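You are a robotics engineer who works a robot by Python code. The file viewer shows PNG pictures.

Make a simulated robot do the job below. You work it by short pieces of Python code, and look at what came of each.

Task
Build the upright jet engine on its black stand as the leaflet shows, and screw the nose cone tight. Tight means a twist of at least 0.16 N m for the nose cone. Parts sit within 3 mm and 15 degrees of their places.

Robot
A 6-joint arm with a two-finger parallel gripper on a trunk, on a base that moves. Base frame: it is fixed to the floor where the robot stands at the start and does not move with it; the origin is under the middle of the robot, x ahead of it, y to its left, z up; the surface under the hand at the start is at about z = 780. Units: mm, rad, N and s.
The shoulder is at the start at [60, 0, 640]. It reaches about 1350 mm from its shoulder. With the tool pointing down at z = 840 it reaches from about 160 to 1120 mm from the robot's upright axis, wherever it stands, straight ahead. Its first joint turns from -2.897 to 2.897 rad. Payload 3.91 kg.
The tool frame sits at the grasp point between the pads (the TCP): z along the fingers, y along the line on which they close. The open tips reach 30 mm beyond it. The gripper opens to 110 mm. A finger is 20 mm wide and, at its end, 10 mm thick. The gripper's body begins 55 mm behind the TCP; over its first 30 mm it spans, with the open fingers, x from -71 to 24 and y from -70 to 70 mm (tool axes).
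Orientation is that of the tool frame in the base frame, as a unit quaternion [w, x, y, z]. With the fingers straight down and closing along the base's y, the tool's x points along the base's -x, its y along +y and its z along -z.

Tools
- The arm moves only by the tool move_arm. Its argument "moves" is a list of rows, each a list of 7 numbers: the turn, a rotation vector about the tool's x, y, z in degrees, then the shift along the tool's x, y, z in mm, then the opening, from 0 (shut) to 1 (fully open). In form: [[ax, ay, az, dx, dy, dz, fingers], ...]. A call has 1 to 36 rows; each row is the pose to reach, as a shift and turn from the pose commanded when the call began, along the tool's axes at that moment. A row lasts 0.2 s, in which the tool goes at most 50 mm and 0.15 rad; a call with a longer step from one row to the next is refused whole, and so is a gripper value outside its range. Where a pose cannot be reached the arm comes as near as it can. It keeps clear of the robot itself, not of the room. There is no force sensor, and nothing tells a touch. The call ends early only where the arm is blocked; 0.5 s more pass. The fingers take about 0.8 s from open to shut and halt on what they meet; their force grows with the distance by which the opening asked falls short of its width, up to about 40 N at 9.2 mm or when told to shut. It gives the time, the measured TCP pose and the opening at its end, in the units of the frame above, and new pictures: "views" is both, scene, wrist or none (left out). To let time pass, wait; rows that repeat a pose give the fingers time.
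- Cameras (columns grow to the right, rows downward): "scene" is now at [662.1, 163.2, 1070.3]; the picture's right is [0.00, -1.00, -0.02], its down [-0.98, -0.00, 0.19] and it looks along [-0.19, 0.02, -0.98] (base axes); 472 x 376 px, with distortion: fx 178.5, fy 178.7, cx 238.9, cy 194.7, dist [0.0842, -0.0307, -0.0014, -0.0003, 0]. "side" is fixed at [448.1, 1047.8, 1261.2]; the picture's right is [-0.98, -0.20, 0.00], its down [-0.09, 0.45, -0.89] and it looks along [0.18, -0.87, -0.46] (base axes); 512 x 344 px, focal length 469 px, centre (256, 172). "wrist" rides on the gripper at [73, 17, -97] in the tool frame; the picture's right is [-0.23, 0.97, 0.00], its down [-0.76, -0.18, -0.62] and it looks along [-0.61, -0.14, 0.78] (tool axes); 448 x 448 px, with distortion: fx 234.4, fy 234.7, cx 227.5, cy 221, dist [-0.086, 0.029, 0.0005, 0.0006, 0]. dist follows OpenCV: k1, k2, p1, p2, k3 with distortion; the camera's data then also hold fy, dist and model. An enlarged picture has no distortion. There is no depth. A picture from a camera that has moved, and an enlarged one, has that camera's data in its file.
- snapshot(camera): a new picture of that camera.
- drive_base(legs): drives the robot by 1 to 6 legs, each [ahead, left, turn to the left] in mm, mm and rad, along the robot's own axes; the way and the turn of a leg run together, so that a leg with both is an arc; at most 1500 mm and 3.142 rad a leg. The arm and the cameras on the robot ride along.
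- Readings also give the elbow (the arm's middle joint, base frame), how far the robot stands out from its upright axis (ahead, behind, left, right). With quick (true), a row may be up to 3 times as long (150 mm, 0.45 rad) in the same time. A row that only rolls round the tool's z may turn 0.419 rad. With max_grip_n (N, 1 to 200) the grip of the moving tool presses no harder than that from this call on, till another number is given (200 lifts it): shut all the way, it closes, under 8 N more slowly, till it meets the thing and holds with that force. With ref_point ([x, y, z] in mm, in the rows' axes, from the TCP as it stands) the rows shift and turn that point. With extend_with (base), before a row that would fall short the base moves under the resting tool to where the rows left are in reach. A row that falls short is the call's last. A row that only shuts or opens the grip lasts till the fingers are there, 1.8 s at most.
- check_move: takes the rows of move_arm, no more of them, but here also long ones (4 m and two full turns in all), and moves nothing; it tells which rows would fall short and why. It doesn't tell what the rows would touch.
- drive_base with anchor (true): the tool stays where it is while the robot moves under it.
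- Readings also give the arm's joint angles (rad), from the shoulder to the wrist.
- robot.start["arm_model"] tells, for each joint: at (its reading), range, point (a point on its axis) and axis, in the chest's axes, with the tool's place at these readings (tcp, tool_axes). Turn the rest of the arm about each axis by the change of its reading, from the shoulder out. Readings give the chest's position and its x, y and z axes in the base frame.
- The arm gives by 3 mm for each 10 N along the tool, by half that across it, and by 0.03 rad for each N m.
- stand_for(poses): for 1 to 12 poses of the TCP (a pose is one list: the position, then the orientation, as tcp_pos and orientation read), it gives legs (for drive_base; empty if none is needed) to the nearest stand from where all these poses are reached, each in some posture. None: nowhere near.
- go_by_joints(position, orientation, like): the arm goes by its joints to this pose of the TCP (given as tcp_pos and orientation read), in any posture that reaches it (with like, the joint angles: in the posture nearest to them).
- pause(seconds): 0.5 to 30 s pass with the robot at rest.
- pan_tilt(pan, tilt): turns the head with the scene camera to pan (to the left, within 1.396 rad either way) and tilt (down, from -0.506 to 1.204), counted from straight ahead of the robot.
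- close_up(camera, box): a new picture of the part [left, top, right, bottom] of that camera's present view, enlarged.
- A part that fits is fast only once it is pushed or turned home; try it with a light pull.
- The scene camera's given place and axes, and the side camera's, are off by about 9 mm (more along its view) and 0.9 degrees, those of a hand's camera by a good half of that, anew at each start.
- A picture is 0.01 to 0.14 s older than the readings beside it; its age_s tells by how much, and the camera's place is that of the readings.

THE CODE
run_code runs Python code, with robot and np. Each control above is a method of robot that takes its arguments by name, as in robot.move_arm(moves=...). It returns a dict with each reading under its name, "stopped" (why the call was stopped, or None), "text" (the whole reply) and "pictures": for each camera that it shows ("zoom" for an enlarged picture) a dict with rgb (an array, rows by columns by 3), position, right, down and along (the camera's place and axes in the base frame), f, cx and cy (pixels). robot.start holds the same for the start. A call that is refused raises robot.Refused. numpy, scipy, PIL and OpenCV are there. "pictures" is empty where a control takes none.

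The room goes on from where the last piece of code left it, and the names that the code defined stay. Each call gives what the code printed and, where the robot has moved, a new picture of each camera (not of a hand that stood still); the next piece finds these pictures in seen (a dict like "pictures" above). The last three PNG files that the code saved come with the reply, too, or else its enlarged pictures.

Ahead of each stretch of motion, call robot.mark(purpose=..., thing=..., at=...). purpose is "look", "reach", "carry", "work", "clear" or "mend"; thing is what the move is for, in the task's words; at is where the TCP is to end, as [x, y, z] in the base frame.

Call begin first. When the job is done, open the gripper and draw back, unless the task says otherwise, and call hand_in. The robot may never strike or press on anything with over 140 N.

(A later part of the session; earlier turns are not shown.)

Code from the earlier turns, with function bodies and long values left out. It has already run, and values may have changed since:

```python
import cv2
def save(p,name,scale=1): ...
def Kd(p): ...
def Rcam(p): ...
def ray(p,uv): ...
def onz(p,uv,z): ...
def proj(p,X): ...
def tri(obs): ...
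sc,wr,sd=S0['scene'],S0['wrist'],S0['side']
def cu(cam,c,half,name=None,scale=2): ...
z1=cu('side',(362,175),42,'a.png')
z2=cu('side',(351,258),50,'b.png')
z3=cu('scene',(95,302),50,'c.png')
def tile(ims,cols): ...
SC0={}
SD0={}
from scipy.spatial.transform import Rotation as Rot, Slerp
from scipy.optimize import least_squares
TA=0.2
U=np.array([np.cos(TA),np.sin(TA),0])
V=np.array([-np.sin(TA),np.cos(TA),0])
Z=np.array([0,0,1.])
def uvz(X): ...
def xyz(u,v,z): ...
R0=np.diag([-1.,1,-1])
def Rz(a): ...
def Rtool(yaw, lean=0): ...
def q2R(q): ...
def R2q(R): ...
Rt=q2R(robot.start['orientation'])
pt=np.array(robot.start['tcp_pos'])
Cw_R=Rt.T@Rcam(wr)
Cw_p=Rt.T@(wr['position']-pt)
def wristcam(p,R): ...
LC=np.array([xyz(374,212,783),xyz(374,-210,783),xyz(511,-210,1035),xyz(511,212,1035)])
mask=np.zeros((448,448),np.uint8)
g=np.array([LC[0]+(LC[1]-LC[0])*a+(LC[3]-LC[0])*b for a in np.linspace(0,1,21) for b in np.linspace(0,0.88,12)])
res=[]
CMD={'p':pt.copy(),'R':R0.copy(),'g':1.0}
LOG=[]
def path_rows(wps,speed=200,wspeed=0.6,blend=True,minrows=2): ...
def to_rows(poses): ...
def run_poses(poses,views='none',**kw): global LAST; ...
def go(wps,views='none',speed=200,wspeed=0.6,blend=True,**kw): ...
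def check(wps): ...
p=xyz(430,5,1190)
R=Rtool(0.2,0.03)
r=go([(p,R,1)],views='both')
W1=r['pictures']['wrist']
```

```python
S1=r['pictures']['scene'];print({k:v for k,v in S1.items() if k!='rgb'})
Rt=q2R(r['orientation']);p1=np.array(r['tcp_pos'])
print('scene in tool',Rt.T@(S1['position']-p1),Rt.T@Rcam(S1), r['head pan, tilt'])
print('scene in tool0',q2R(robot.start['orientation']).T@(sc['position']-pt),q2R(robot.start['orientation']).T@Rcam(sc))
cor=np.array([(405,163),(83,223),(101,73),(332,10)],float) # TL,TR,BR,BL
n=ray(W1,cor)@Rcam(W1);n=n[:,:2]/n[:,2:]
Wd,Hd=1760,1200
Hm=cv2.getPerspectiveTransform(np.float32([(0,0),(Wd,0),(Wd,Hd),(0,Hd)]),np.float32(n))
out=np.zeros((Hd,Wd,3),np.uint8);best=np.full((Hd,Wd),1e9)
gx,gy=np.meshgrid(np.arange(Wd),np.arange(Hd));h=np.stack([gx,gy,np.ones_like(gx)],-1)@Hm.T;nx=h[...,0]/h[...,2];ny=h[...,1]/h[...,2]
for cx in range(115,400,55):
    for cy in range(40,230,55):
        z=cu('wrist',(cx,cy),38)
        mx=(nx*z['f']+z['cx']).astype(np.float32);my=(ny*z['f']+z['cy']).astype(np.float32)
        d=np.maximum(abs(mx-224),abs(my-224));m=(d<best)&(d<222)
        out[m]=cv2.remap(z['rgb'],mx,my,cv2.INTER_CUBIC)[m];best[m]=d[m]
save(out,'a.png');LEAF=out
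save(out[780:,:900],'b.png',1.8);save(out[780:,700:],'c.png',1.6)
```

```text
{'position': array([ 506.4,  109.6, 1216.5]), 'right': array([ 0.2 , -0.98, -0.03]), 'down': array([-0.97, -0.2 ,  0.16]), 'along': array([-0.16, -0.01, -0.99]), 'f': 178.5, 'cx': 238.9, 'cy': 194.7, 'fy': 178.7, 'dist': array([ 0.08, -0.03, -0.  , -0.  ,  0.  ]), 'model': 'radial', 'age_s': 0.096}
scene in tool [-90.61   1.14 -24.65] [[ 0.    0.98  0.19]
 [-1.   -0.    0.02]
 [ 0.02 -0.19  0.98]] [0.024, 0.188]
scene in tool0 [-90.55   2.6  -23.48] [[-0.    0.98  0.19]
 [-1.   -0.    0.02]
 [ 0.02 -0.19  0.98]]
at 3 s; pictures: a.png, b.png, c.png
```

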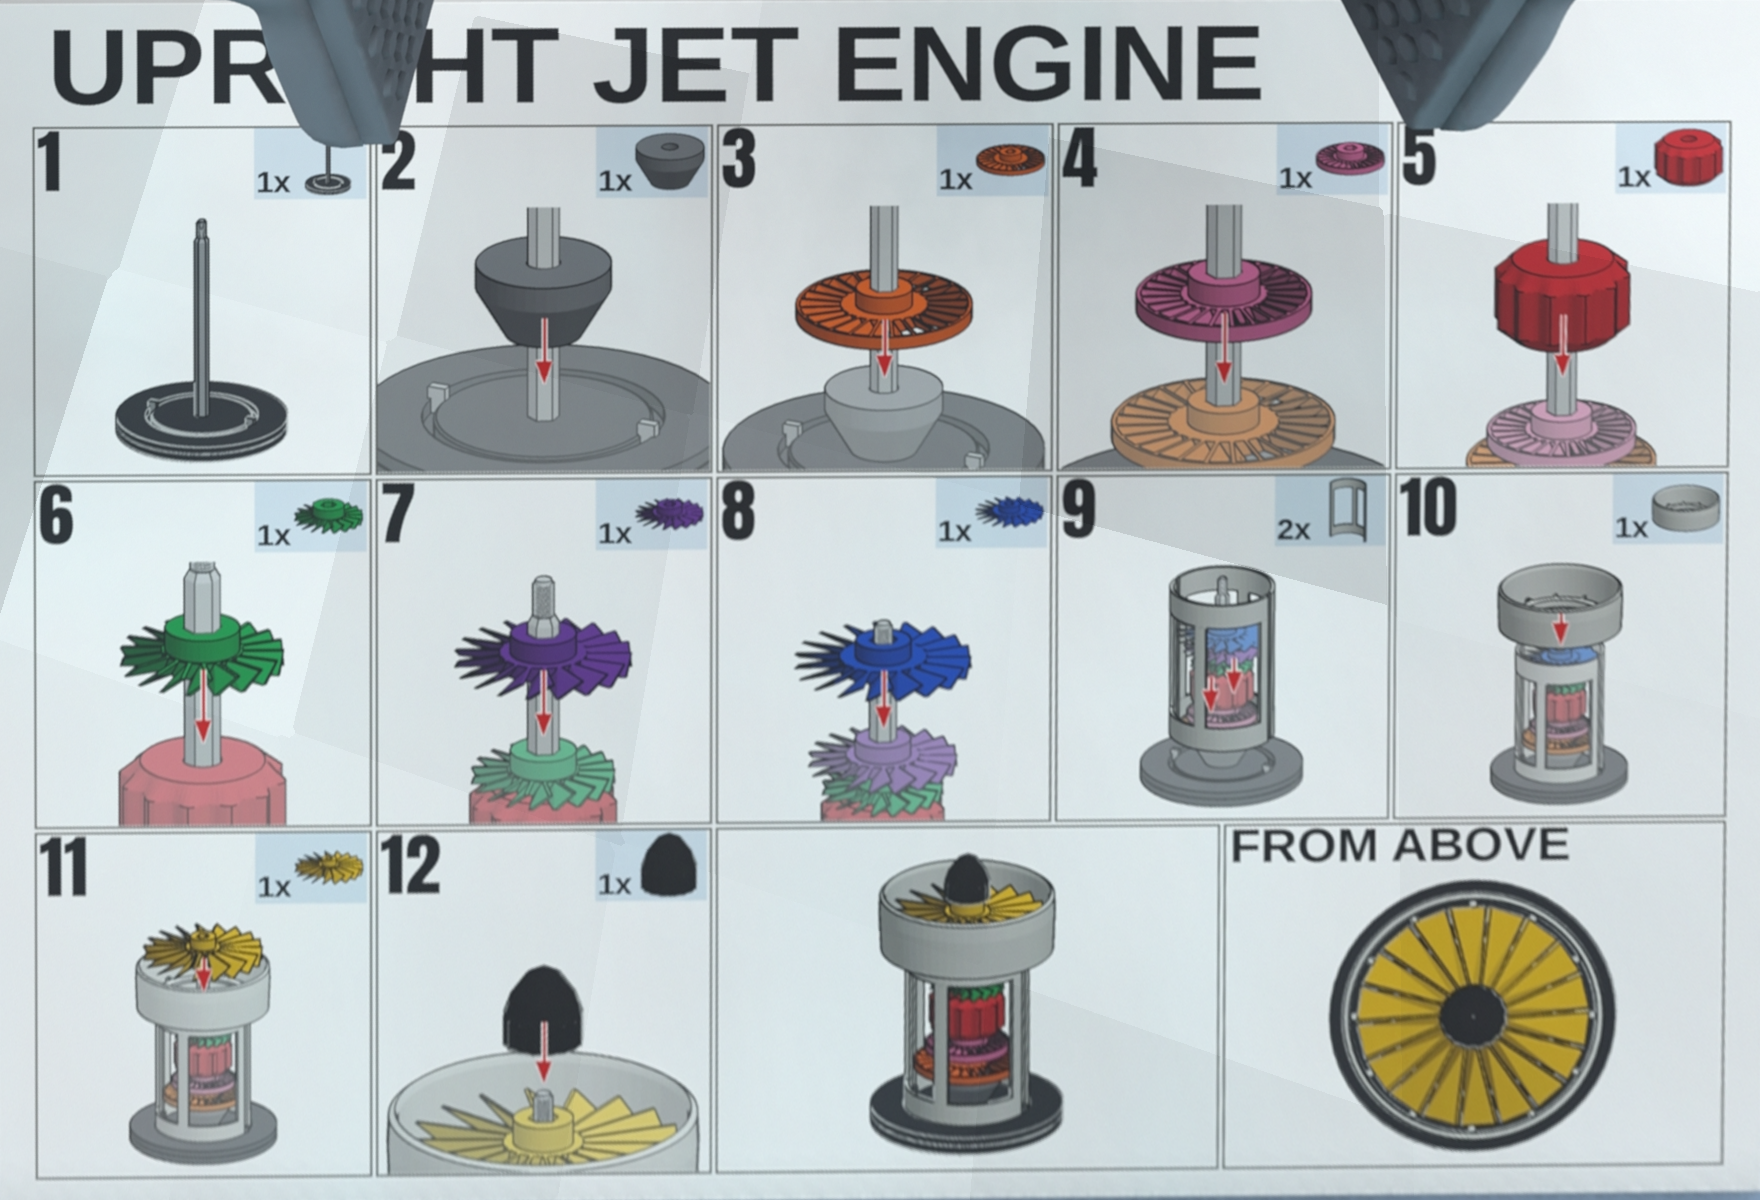

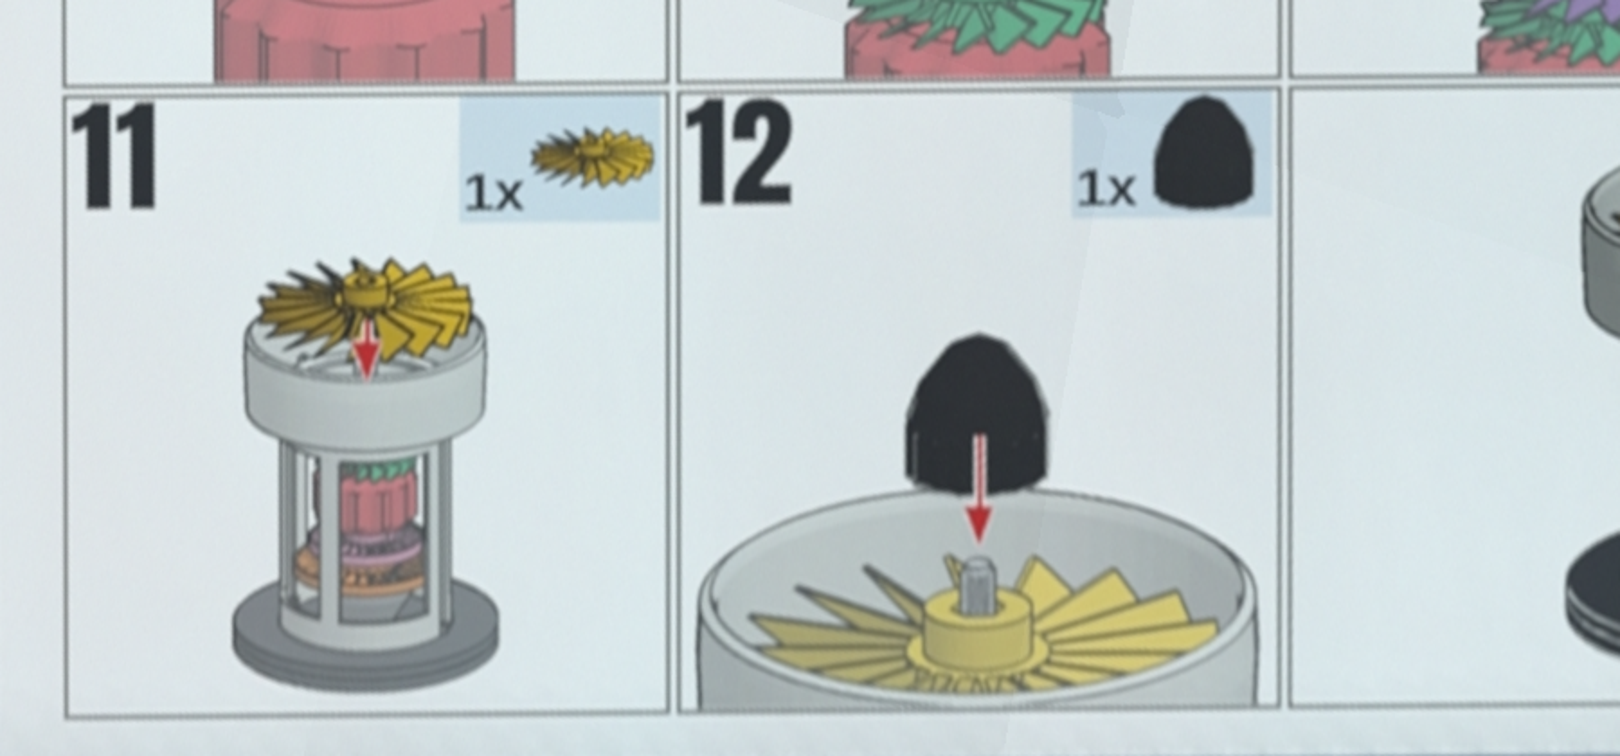

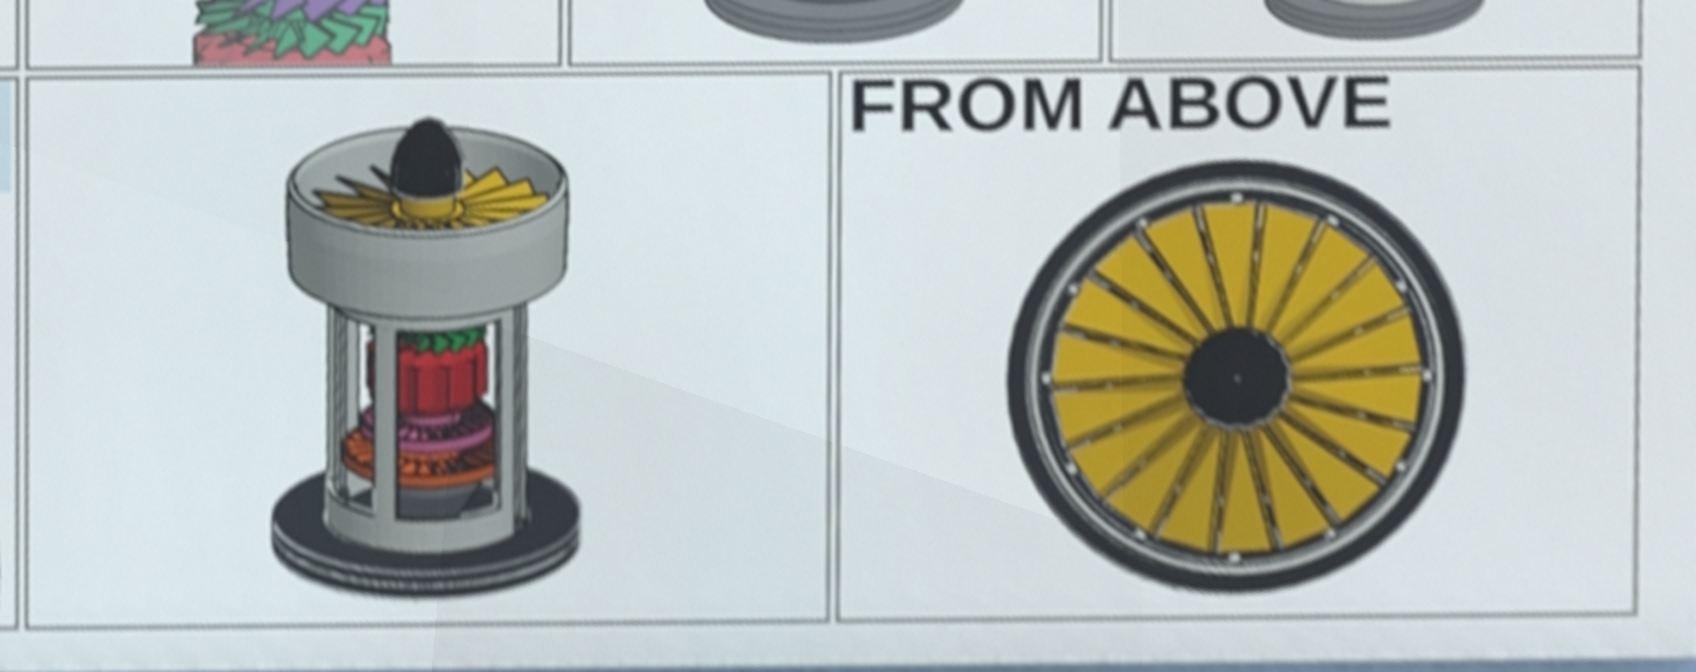

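```python
for a,b in((sc,wr),(S1,W1)):
    print(Rcam(b).T@(a['position']-b['position']),np.degrees(Rot.from_matrix(Rcam(b).T@Rcam(a)).as_rotvec()))
for w,q,p in((wr,robot.start['orientation'],pt),(W1,r['orientation'],p1)):
    Rt=q2R(q);print(Rt.T@(w['position']-p),np.degrees(Rot.from_matrix(Rt.T@Rcam(w)).as_rotvec()))
print(r['text'])
print(open('now.json').read()[:1500] if False else '')
SC1={};WR1={}
for k,c,h in [('grey',(326,106),40),('pink',(233,113),40),('red',(229,53),40),('blue',(178,66),40),('yellow',(314,32),42),('nose',(183,119),40),('ring',(72,77),56),('tip',(20,184),40),('caseB',(415,45),66),('purple',(44,8),40),('green',(156,5),40),('stand',(105,160),40)]:
    SC1[k]=cu('scene',c,h)
for k,c,h in [('orange',(274,232),38),('red',(261,206),38),('green',(316,225),38),('yellow',(205,223),38),('stand',(398,72),50),('ring',(400,168),38)]:
    WR1[k]=cu('wrist',c,h)
save(tile(list(SC1.values()),4),'a.png');save(tile(list(WR1.values()),3),'b.png')
```

```text
[ 22.9   81.79 157.97] [  6.62 -70.13 152.05]
[ 23.07  81.28 158.6 ] [  6.53 -69.98 152.09]
[ 72.89  17.3  -95.85] [-27.44 -34.61  98.75]
[ 72.66  15.68 -98.27] [-27.38 -34.42  98.87]
t: 3.0
tcp_pos: [418.5, 90.8, 1189.3]
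orientation: [0.014, -0.099, 0.995, 0.002]
grip_width: 110.0
joint angles: [-0.244, -0.342, 0.0, 1.662, 0.0, 1.794, 0.047]
elbow: [-91.3, -41.1, 1214.7]
joints allow a turn about the tool's z of: [2.618, -2.793]
robot x, y, heading: [-1.3, 2.2, -0.002]
stands out: [541.0, 305.0, 305.0, 305.0]
chest position: [61.4, -0.4, 638.9]
chest axes: [[1.0, 0.0, -0.0013], [0.0, 1.0, -0.0001], [0.0013, 0.0001, 1.0]]
head pan, tilt: [0.024, 0.188]
at 3 s; pictures: a.png, b.png
```

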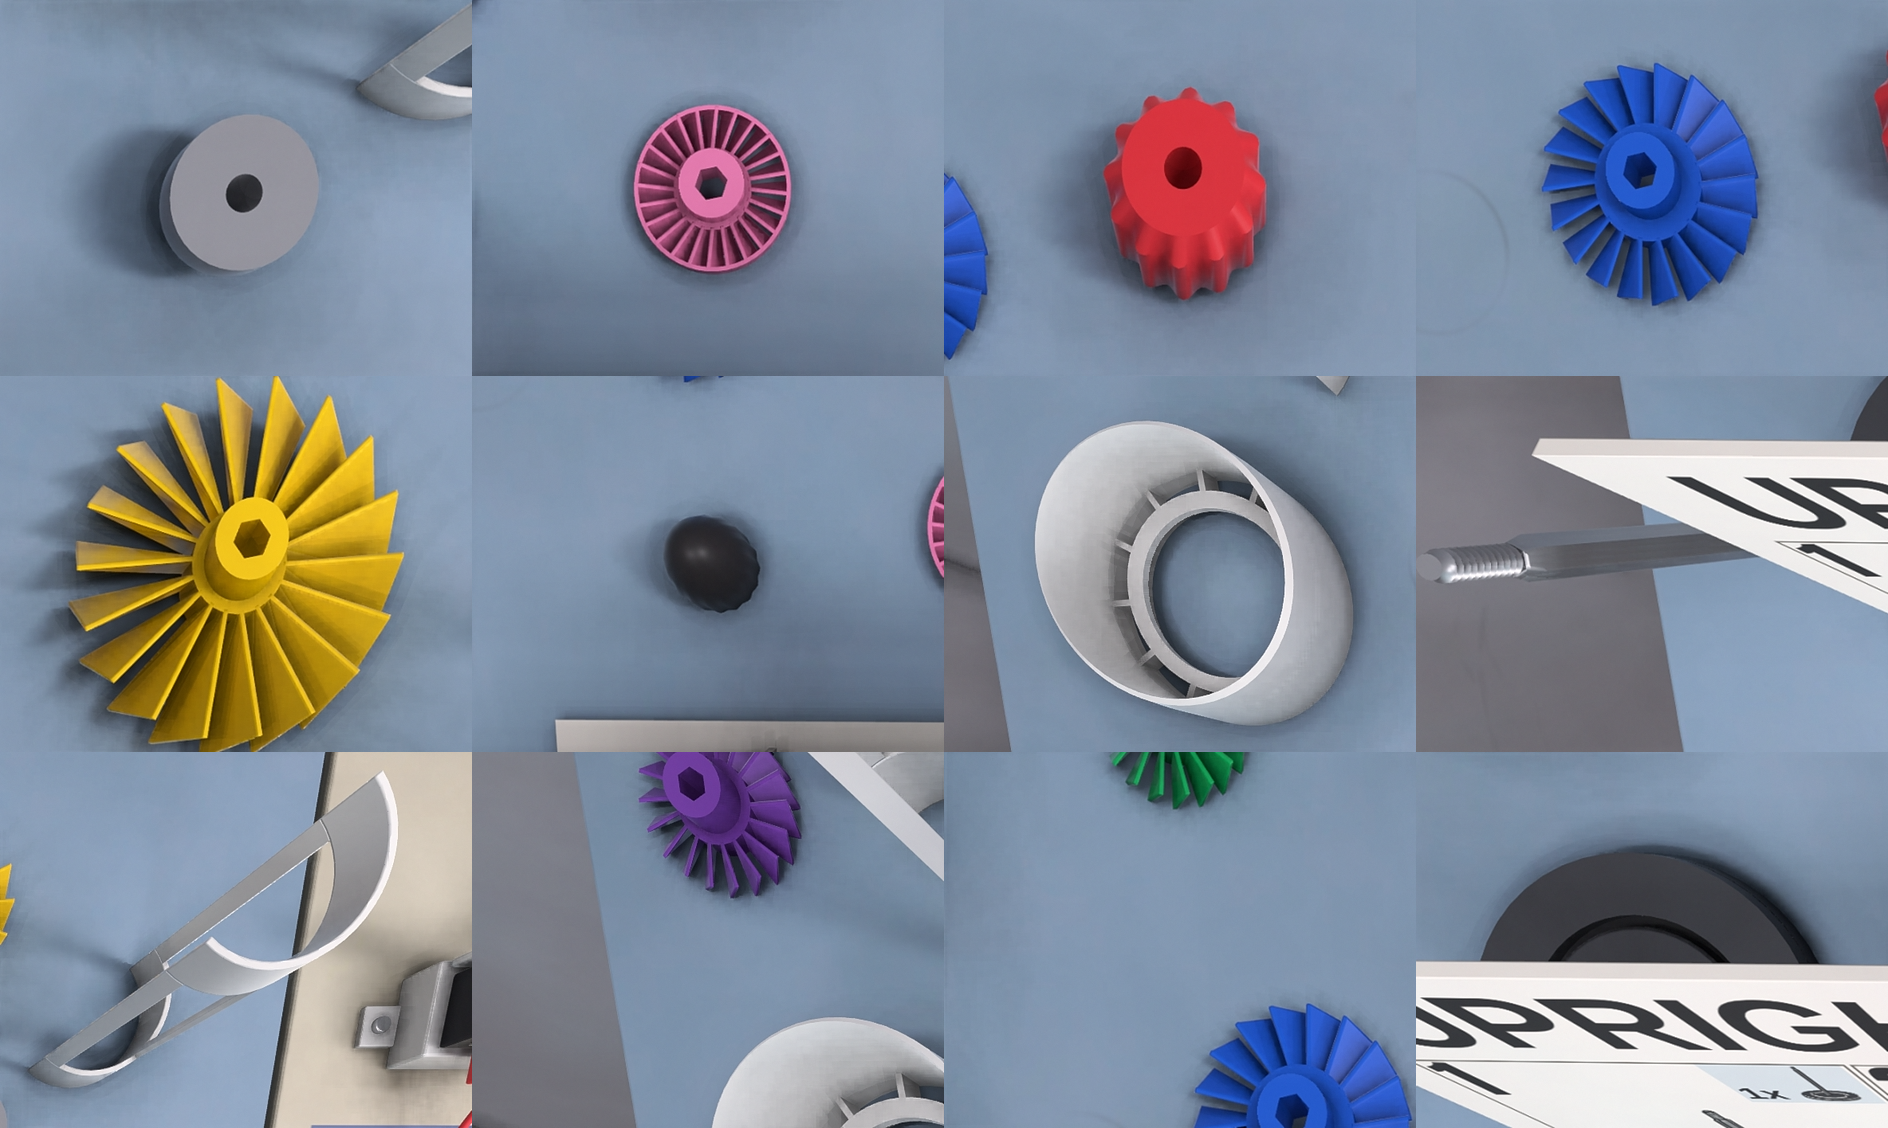

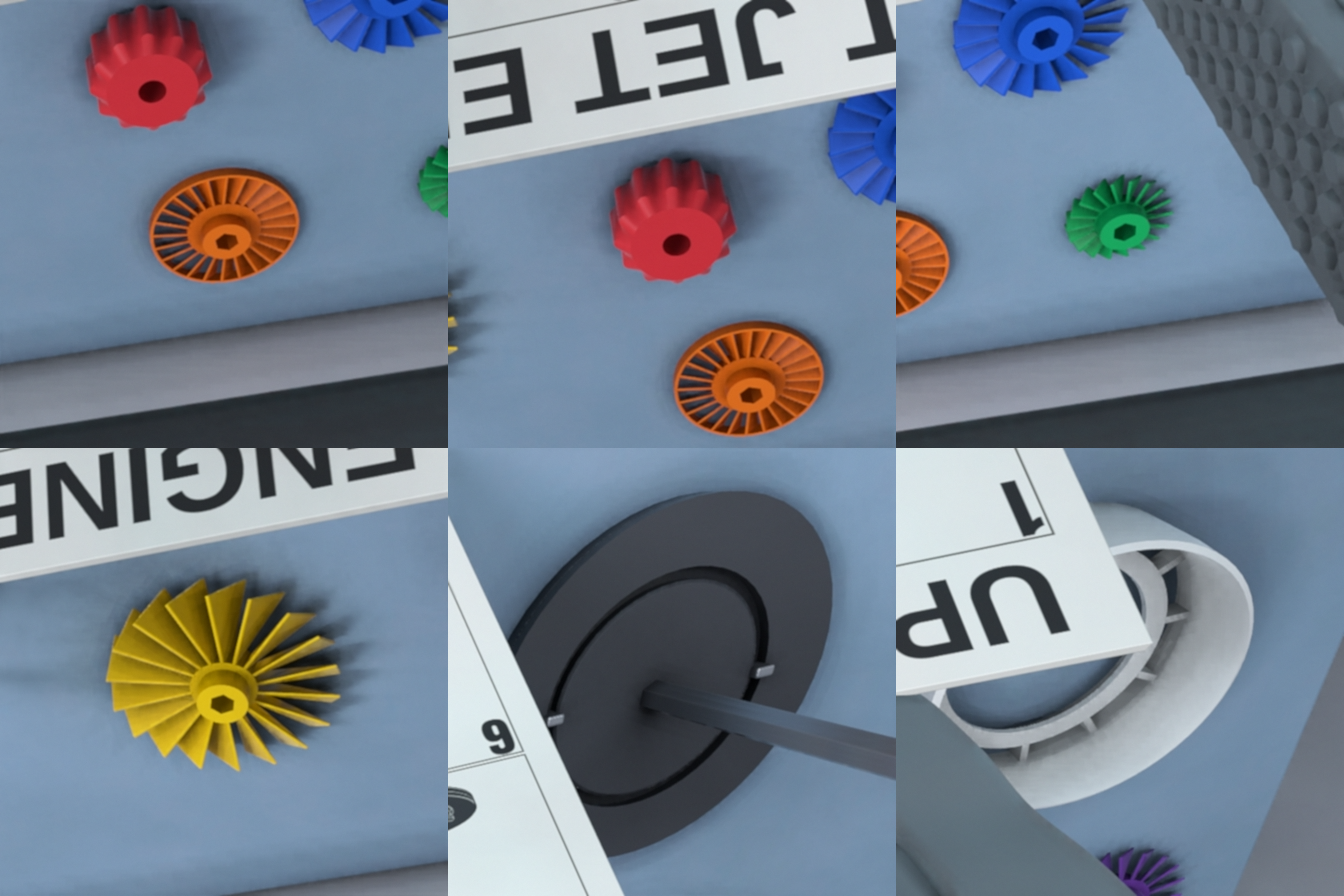

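```python
from scipy.ndimage import map_coordinates, gaussian_filter, gaussian_filter1d
def samp(p,px):
    im=p.get('_f')
    if im is None: im=p['_f']=p['rgb'].astype(np.float32)
    sh=px.shape[:-1];q=px.reshape(-1,2)
    return np.stack([map_coordinates(im[...,c],[q[:,1],q[:,0]],order=1,mode='nearest') for c in range(3)],-1).reshape(*sh,3)
def edge_search(p,px,nrm,rng,sig=1.0):
    t=np.arange(-rng-3,rng+3.01,0.25)
    tan=np.c_[-nrm[:,1],nrm[:,0]]
    prof=sum(samp(p,px[:,None]+nrm[:,None]*t[None,:,None]+tan[:,None]*o) for o in(-1,0,1))/3
    g=np.linalg.norm(gaussian_filter1d(prof,sig*4,axis=1,order=1),axis=-1)*4
    g[:,abs(t)>rng]=0
    i=np.argmax(g*np.exp(-0.5*(t/(1.5*rng))**2),1)
    e=px+nrm*t[i][:,None];H,W=p['rgb'].shape[:2]
    ok=(e[:,0]>2)&(e[:,1]>2)&(e[:,0]<W-3)&(e[:,1]<H-3)&(abs(t[i])<rng-0.3)
    return e,g[np.arange(len(i)),i]*ok
def shape_r(a,r,ang=None):
    if ang is None: return r+0*a
    return r/np.cos((a-ang+np.pi/6)%(np.pi/3)-np.pi/6)   # ang = direction of a flat's normal, r = half the width across flats
def curve(c,r,ang=None,a=None):
    if a is None: a=np.linspace(0,2*np.pi,90,endpoint=False)
    rr=shape_r(a,r,ang);return np.c_[c[0]+rr*np.cos(a),c[1]+rr*np.sin(a),c[2]+0*a]
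def fit_shape(p,c,r,ang=None,rngs=(8,5,3,2),arc=None,fixr=False,gmin=2):
    c=np.array(c,float)
    for rng in rngs:
        a=np.linspace(0,2*np.pi,120,endpoint=False) if arc is None else np.concatenate([np.radians(np.arange(x,y,2.)) for x,y in arc])
        px=proj(p,curve(c,r,ang,a));d=proj(p,curve(c,r,ang,a+1e-3))-px;d/=np.linalg.norm(d,axis=1,keepdims=True)
        e,g=edge_search(p,px,np.c_[d[:,1],-d[:,0]],rng);ok=g>gmin
        X=onz(p,e[ok],c[2])
        def f(x):
            dd=X[:,:2]-x[:2];return np.hypot(*dd.T)-shape_r(np.arctan2(dd[:,1],dd[:,0]),r if fixr else x[2],None if ang is None else x[3])
        s=least_squares(f,[c[0],c[1],r,ang or 0],loss='cauchy',f_scale=0.15+0.03*rng)
        c[:2]=s.x[:2]
        if not fixr: r=s.x[2]
        if ang is not None: ang=s.x[3]%(np.pi/3)
    return dict(c=c,r=r,ang=ang,px=proj(p,c),mad=np.median(abs(s.fun)),e=e[ok],n=ok.sum())
def fit_hex(p,c,r=5.5,**k):
    fs=[fit_shape(p,c,r,a,**k) for a in np.radians([0,15,30,45])]
    return min(fs,key=lambda f:f['mad'])
def draw(p,curves,scale=1,pts=None,closed=True):
    im=np.ascontiguousarray(cv2.resize(p['rgb'],None,fx=scale,fy=scale,interpolation=cv2.INTER_CUBIC))
    for X in curves:
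        px=(proj(p,X).reshape(-1,2)+0.5)*scale-0.5
        for q in px:
            if abs(q).max()<1e4: cv2.circle(im,(int(round(q[0])),int(round(q[1]))),0 if scale<2 else 1,(0,255,255),-1)
    if pts is not None:
        for q in (np.array(pts)+0.5)*scale-0.5: cv2.circle(im,(int(round(q[0])),int(round(q[1]))),0 if scale<2 else 1,(255,255,0),-1)
    return im
picks={
 'grey':[('s0',SC0['grey'],(251,189)),('s1',SC1['grey'],(244,192)),('d',SD0['grey'],(258,151))],
 'orange':[('s0',SC0['orange'],(225,132)),('w1',WR1['orange'],(227,242))],
 'pink':[('s0',SC0['pink'],(239,199)),('s1',SC1['pink'],(240,183)),('d',SD0['pink'],(259,150))],
 'red':[('s0',SC0['red'],(235,187)),('s1',SC1['red'],(239,168)),('d',SD0['red'],(256,138)),('w1',WR1['red'],(229,244))],
 'green':[('s0',SC0['green'],(196,164)),('d',SD0['green'],(246,153)),('w1',WR1['green'],(229,231))],
 'blue':[('s0',SC0['blue'],(217,190)),('s1',SC1['blue'],(223,170)),('d',SD0['blue'],(253,144)),('w1',WR1['green'],(149,39))],
 'yellow':[('s0',SC0['yellow'],(260,179)),('s1',SC1['yellow'],(252,163)),('d',SD0['yellow'],(254,140)),('w1',WR1['yellow'],(222,256))],
 'purple':[('s1',SC1['purple'],(219,31)),('d',SD0['purple'],(255,144))]}
z0={'grey':810,'orange':798,'pink':798,'red':818,'green':798,'blue':798,'yellow':808,'purple':798}
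OBS=[];ims=[]
for k,l in picks.items():
    for tag,p,uv in l:
        c=onz(p,uv,z0[k])
        f=fit_shape(p,c,6.5,rngs=(5,4,3,2)) if k in('grey','red') else fit_hex(p,c,rngs=(5,4,3,2))
        print(k,tag,f['c'],'r %.2f'%f['r'],'ang',None if f['ang'] is None else round(np.degrees(f['ang']),1),'mad %.2f'%f['mad'])
        OBS.append(dict(name=k,tag=tag,p=p,px=f['px'],sig=0.7))
        im=draw(p,[curve(f['c'],f['r'],f['ang'])],3);x,y=(f['px']*3).astype(int);ims.append(np.pad(im,((150,150),(150,150),(0,0)))[y+30:y+270,x+30:x+270])
save(tile(ims,7),'a.png')
```

```text
grey s0 [651.14 -38.76 810.  ] r 6.33 ang None mad 0.00
grey s1 [654.29 -34.26 810.  ] r 6.27 ang None mad 0.00
grey d [644.26 -13.82 810.  ] r 5.82 ang None mad 0.00
orange s0 [828.1  226.95 798.  ] r 5.40 ang 47.9 mad 0.01
orange w1 [809.02 216.81 798.  ] r 4.97 ang 47.5 mad 0.01
pink s0 [611.12 152.2  798.  ] r 5.33 ang 22.1 mad 0.00
pink s1 [612.77 154.11 798.  ] r 5.31 ang 22.2 mad 0.00
pink d [604.46 173.1  798.  ] r 4.99 ang 22.2 mad 0.00
red s0 [713.14 178.7  818.  ] r 6.30 ang None mad 0.00
red s1 [714.86 180.72 818.  ] r 6.26 ang None mad 0.00
red d [701.33 199.25 818.  ] r 5.82 ang None mad 0.01
red w1 [699.02 170.68 818.  ] r 5.86 ang None mad 0.00
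green s0 [798.04 349.24 798.  ] r 5.42 ang 40.4 mad 0.00
green d [781.99 359.13 798.  ] r 5.03 ang 40.2 mad 0.00
green w1 [780.53 334.72 798.  ] r 5.00 ang 39.0 mad 0.01
blue s0 [678.58 286.67 798.  ] r 5.37 ang 23.3 mad 0.00
blue s1 [680.45 288.36 798.  ] r 5.34 ang 23.9 mad 0.00
blue d [668.81 300.58 798.  ] r 5.01 ang 23.6 mad 0.00
blue w1 [665.9  275.39 798.  ] r 5.03 ang 23.0 mad 0.01
yellow s0 [779.71  18.22 808.  ] r 5.51 ang 20.0 mad 0.00
yellow s1 [782.73  23.95 808.  ] r 5.45 ang 20.3 mad 0.00
yellow d [766.46  33.49 808.  ] r 5.05 ang 21.5 mad 0.01
yellow w1 [766.47  18.78 808.  ] r 5.10 ang 20.2 mad 0.00
purple s1 [752.85 587.24 798.  ] r 5.36 ang 39.4 mad 0.00
purple d [737.27 583.46 798.  ] r 5.08 ang 39.1 mad 0.00
at 3 s; pictures: a.png
```

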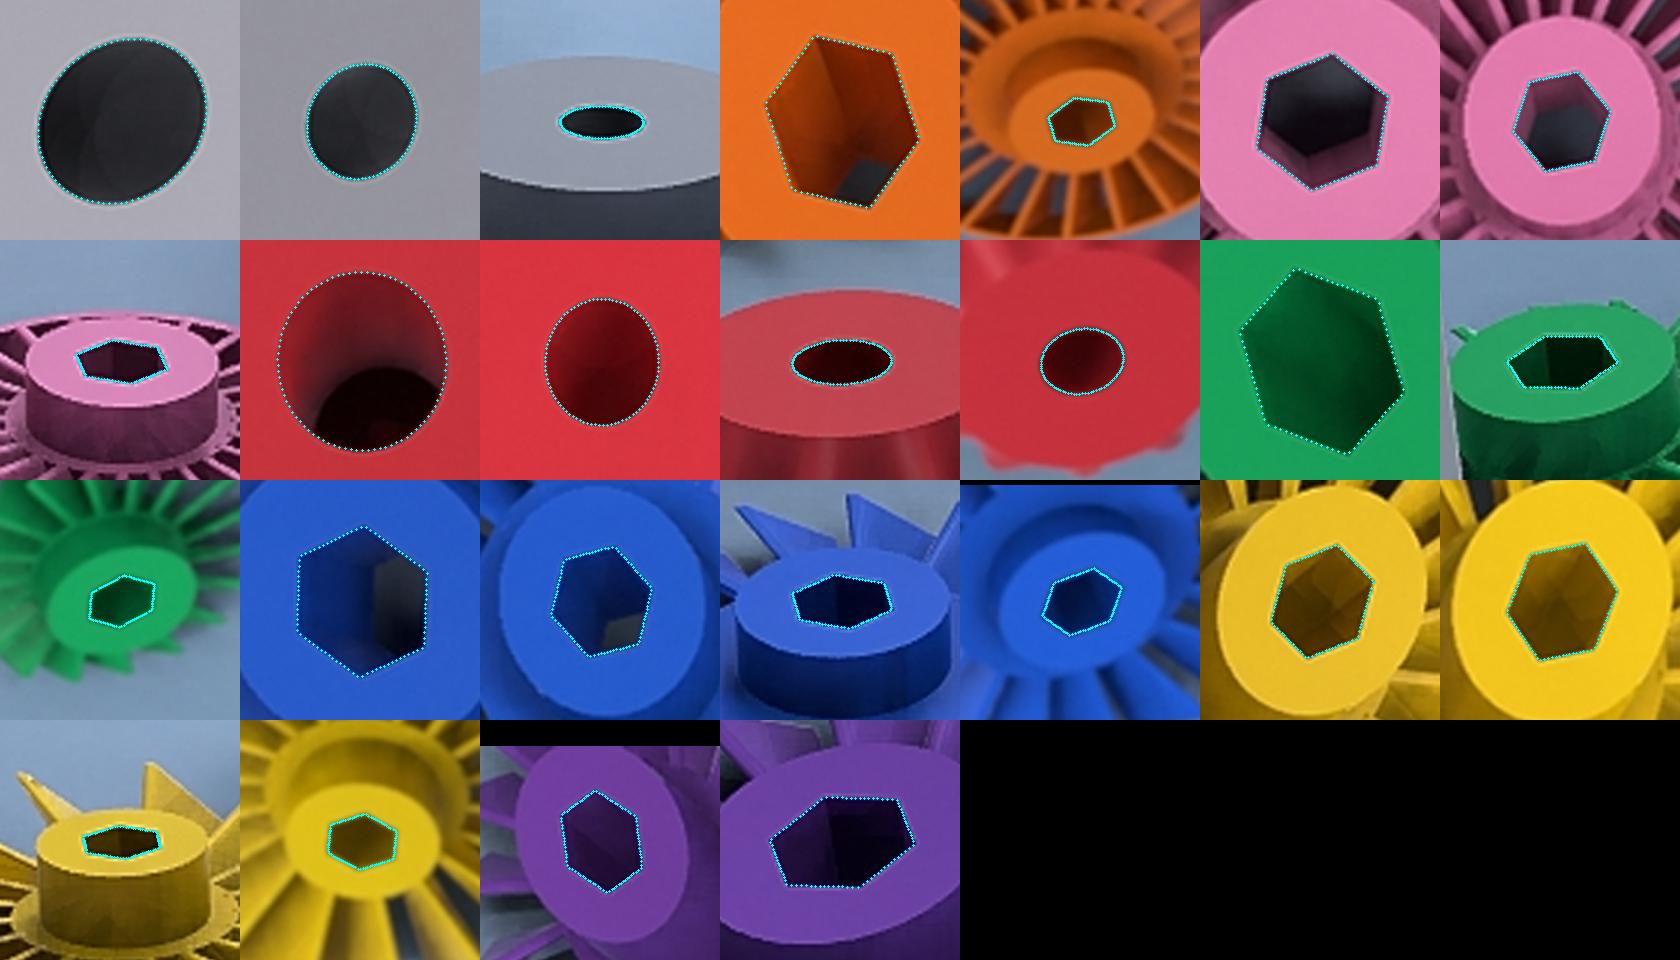

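```python
SD0['tip']=z1;SD0['stand']=z2;SC0['stand']=z3
SD0['nose']=cu('side',(272,198),43)
robot.mark(purpose='look',thing='fingers and shaft',at=CMD['p'].tolist())
r=robot.pan_tilt(pan=0.0,tilt=0.7)
print(r['text'])
S2=r['pictures']['scene'];print({k:v for k,v in S2.items() if k!='rgb'})
W2=robot.snapshot(camera='wrist')['pictures']['wrist'];print(W2['position'],W1['position'])
print(Rcam(W2).T@(S2['position']-W2['position']))
save(S2,'a.png',2.5)
```

```text
t: 4.2
tcp_pos: [418.3, 90.7, 1189.3]
orientation: [0.014, -0.099, 0.995, 0.002]
grip_width: 110.0
joint angles: [-0.244, -0.344, 0.0, 1.662, 0.0, 1.794, 0.047]
elbow: [-91.3, -41.1, 1214.7]
robot x, y, heading: [-1.3, 2.2, -0.002]
stands out: [531.0, 305.0, 305.0, 305.0]
chest position: [61.4, -0.4, 638.9]
chest axes: [[1.0, 0.0, -0.0012], [0.0, 1.0, -0.0001], [0.0012, 0.0001, 1.0]]
head pan, tilt: [0.009, 0.527]
cut short: leg 1
{'position': array([ 471.7,  100.9, 1219.7]), 'right': array([ 0.2 , -0.98, -0.01]), 'down': array([-0.86, -0.18,  0.48]), 'along': array([-0.47, -0.08, -0.88]), 'f': 178.5, 'cx': 238.9, 'cy': 194.7, 'fy': 178.7, 'dist': array([ 0.08, -0.03, -0.  , -0.  ,  0.  ]), 'model': 'radial', 'age_s': 0.098}
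[ 341.4   91.1 1285.4] [ 341.5   91.2 1285.5]
[ 13.4   57.17 133.95]
at 4 s; pictures: scene, wrist, side, a.png
```

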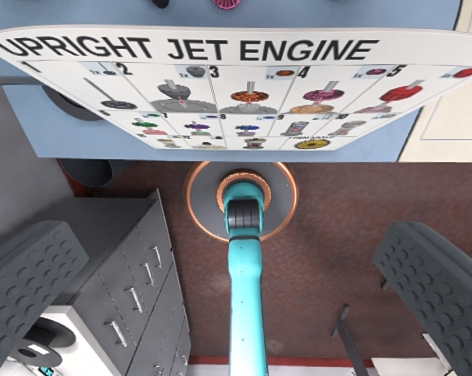

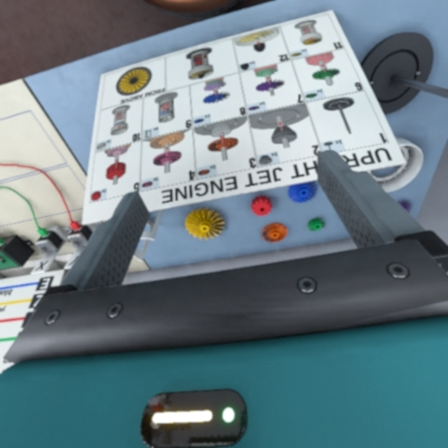

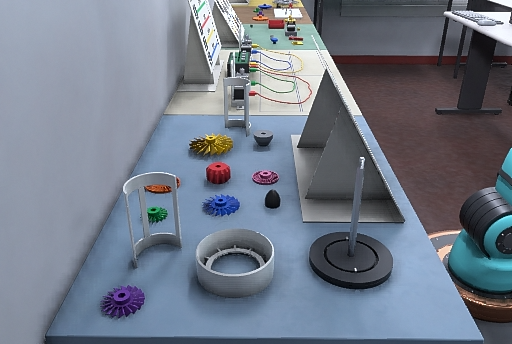

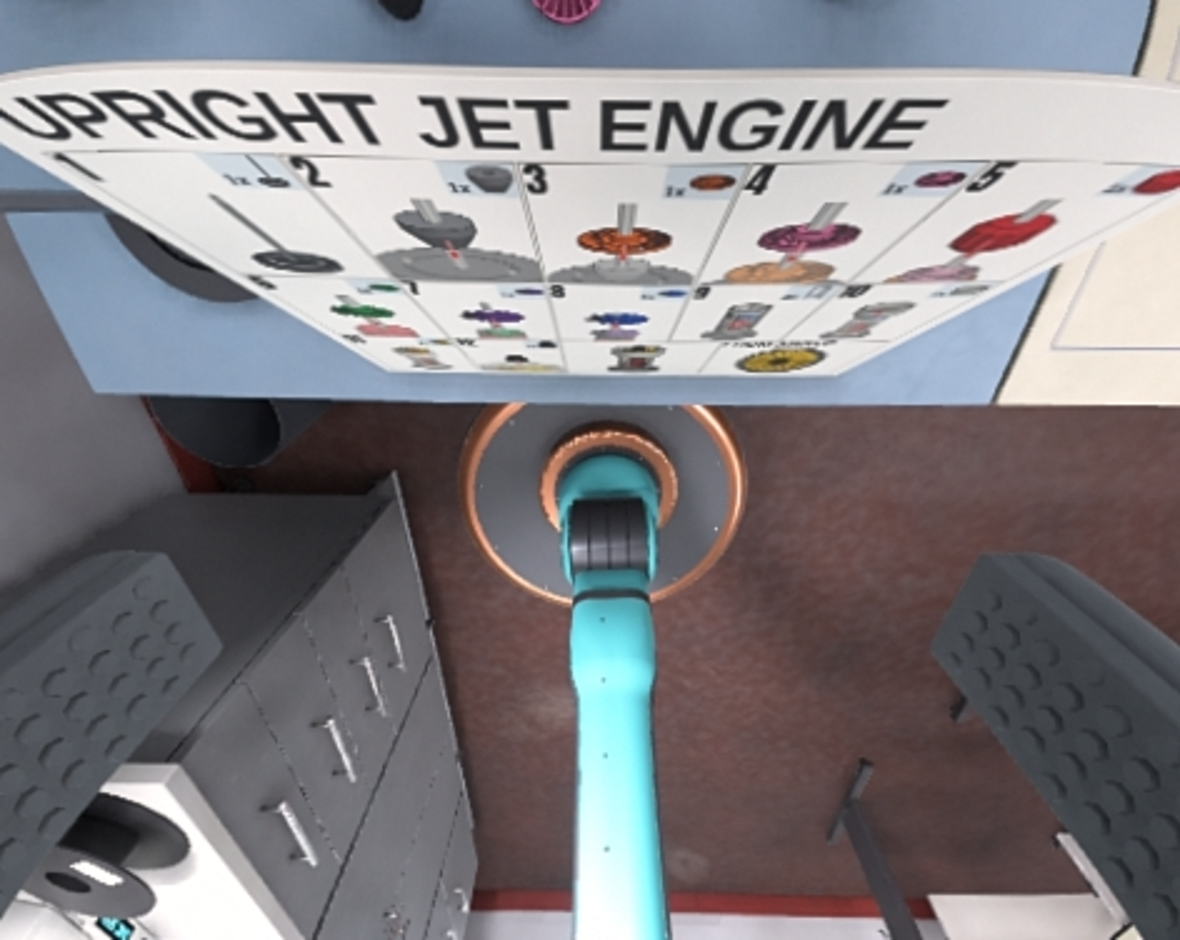

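```python
FS=[cu('scene',(72,240),40),cu('scene',(388,240),40)]
FW=[cu('wrist',(137,205),38),cu('wrist',(325,165),38)]
save(tile(FS+FW,2),'a.png',1.8)
SC2={'BL':cu('scene',(155,149),40),'BR':cu('scene',(334,150),40),'tabL':cu('scene',(40,156),40),'tabR':cu('scene',(400,160),40)}
WR1.update({'BL':cu('wrist',(332,12),38),'BR':cu('wrist',(101,73),38),'TR':cu('wrist',(83,223),38),'tabR':cu('wrist',(30,80),38)})
save(tile(list(SC2.values())+[WR1[k] for k in('BL','BR','TR','tabR')],4),'b.png')
SD0.update({'BL':cu('side',(402,220),43),'TR':cu('side',(313,38),43),'tabR':cu('side',(362,116),43),'tabL':cu('side',(480,330),43),'plate':cu('side',(303,220),43),'TL':cu('side',(352,100),43)})
save(tile([SD0[k] for k in('BL','TR','tabR','tabL','plate','TL')],3),'c.png')
```

```text
at 4 s; pictures: a.png, b.png, c.png
```

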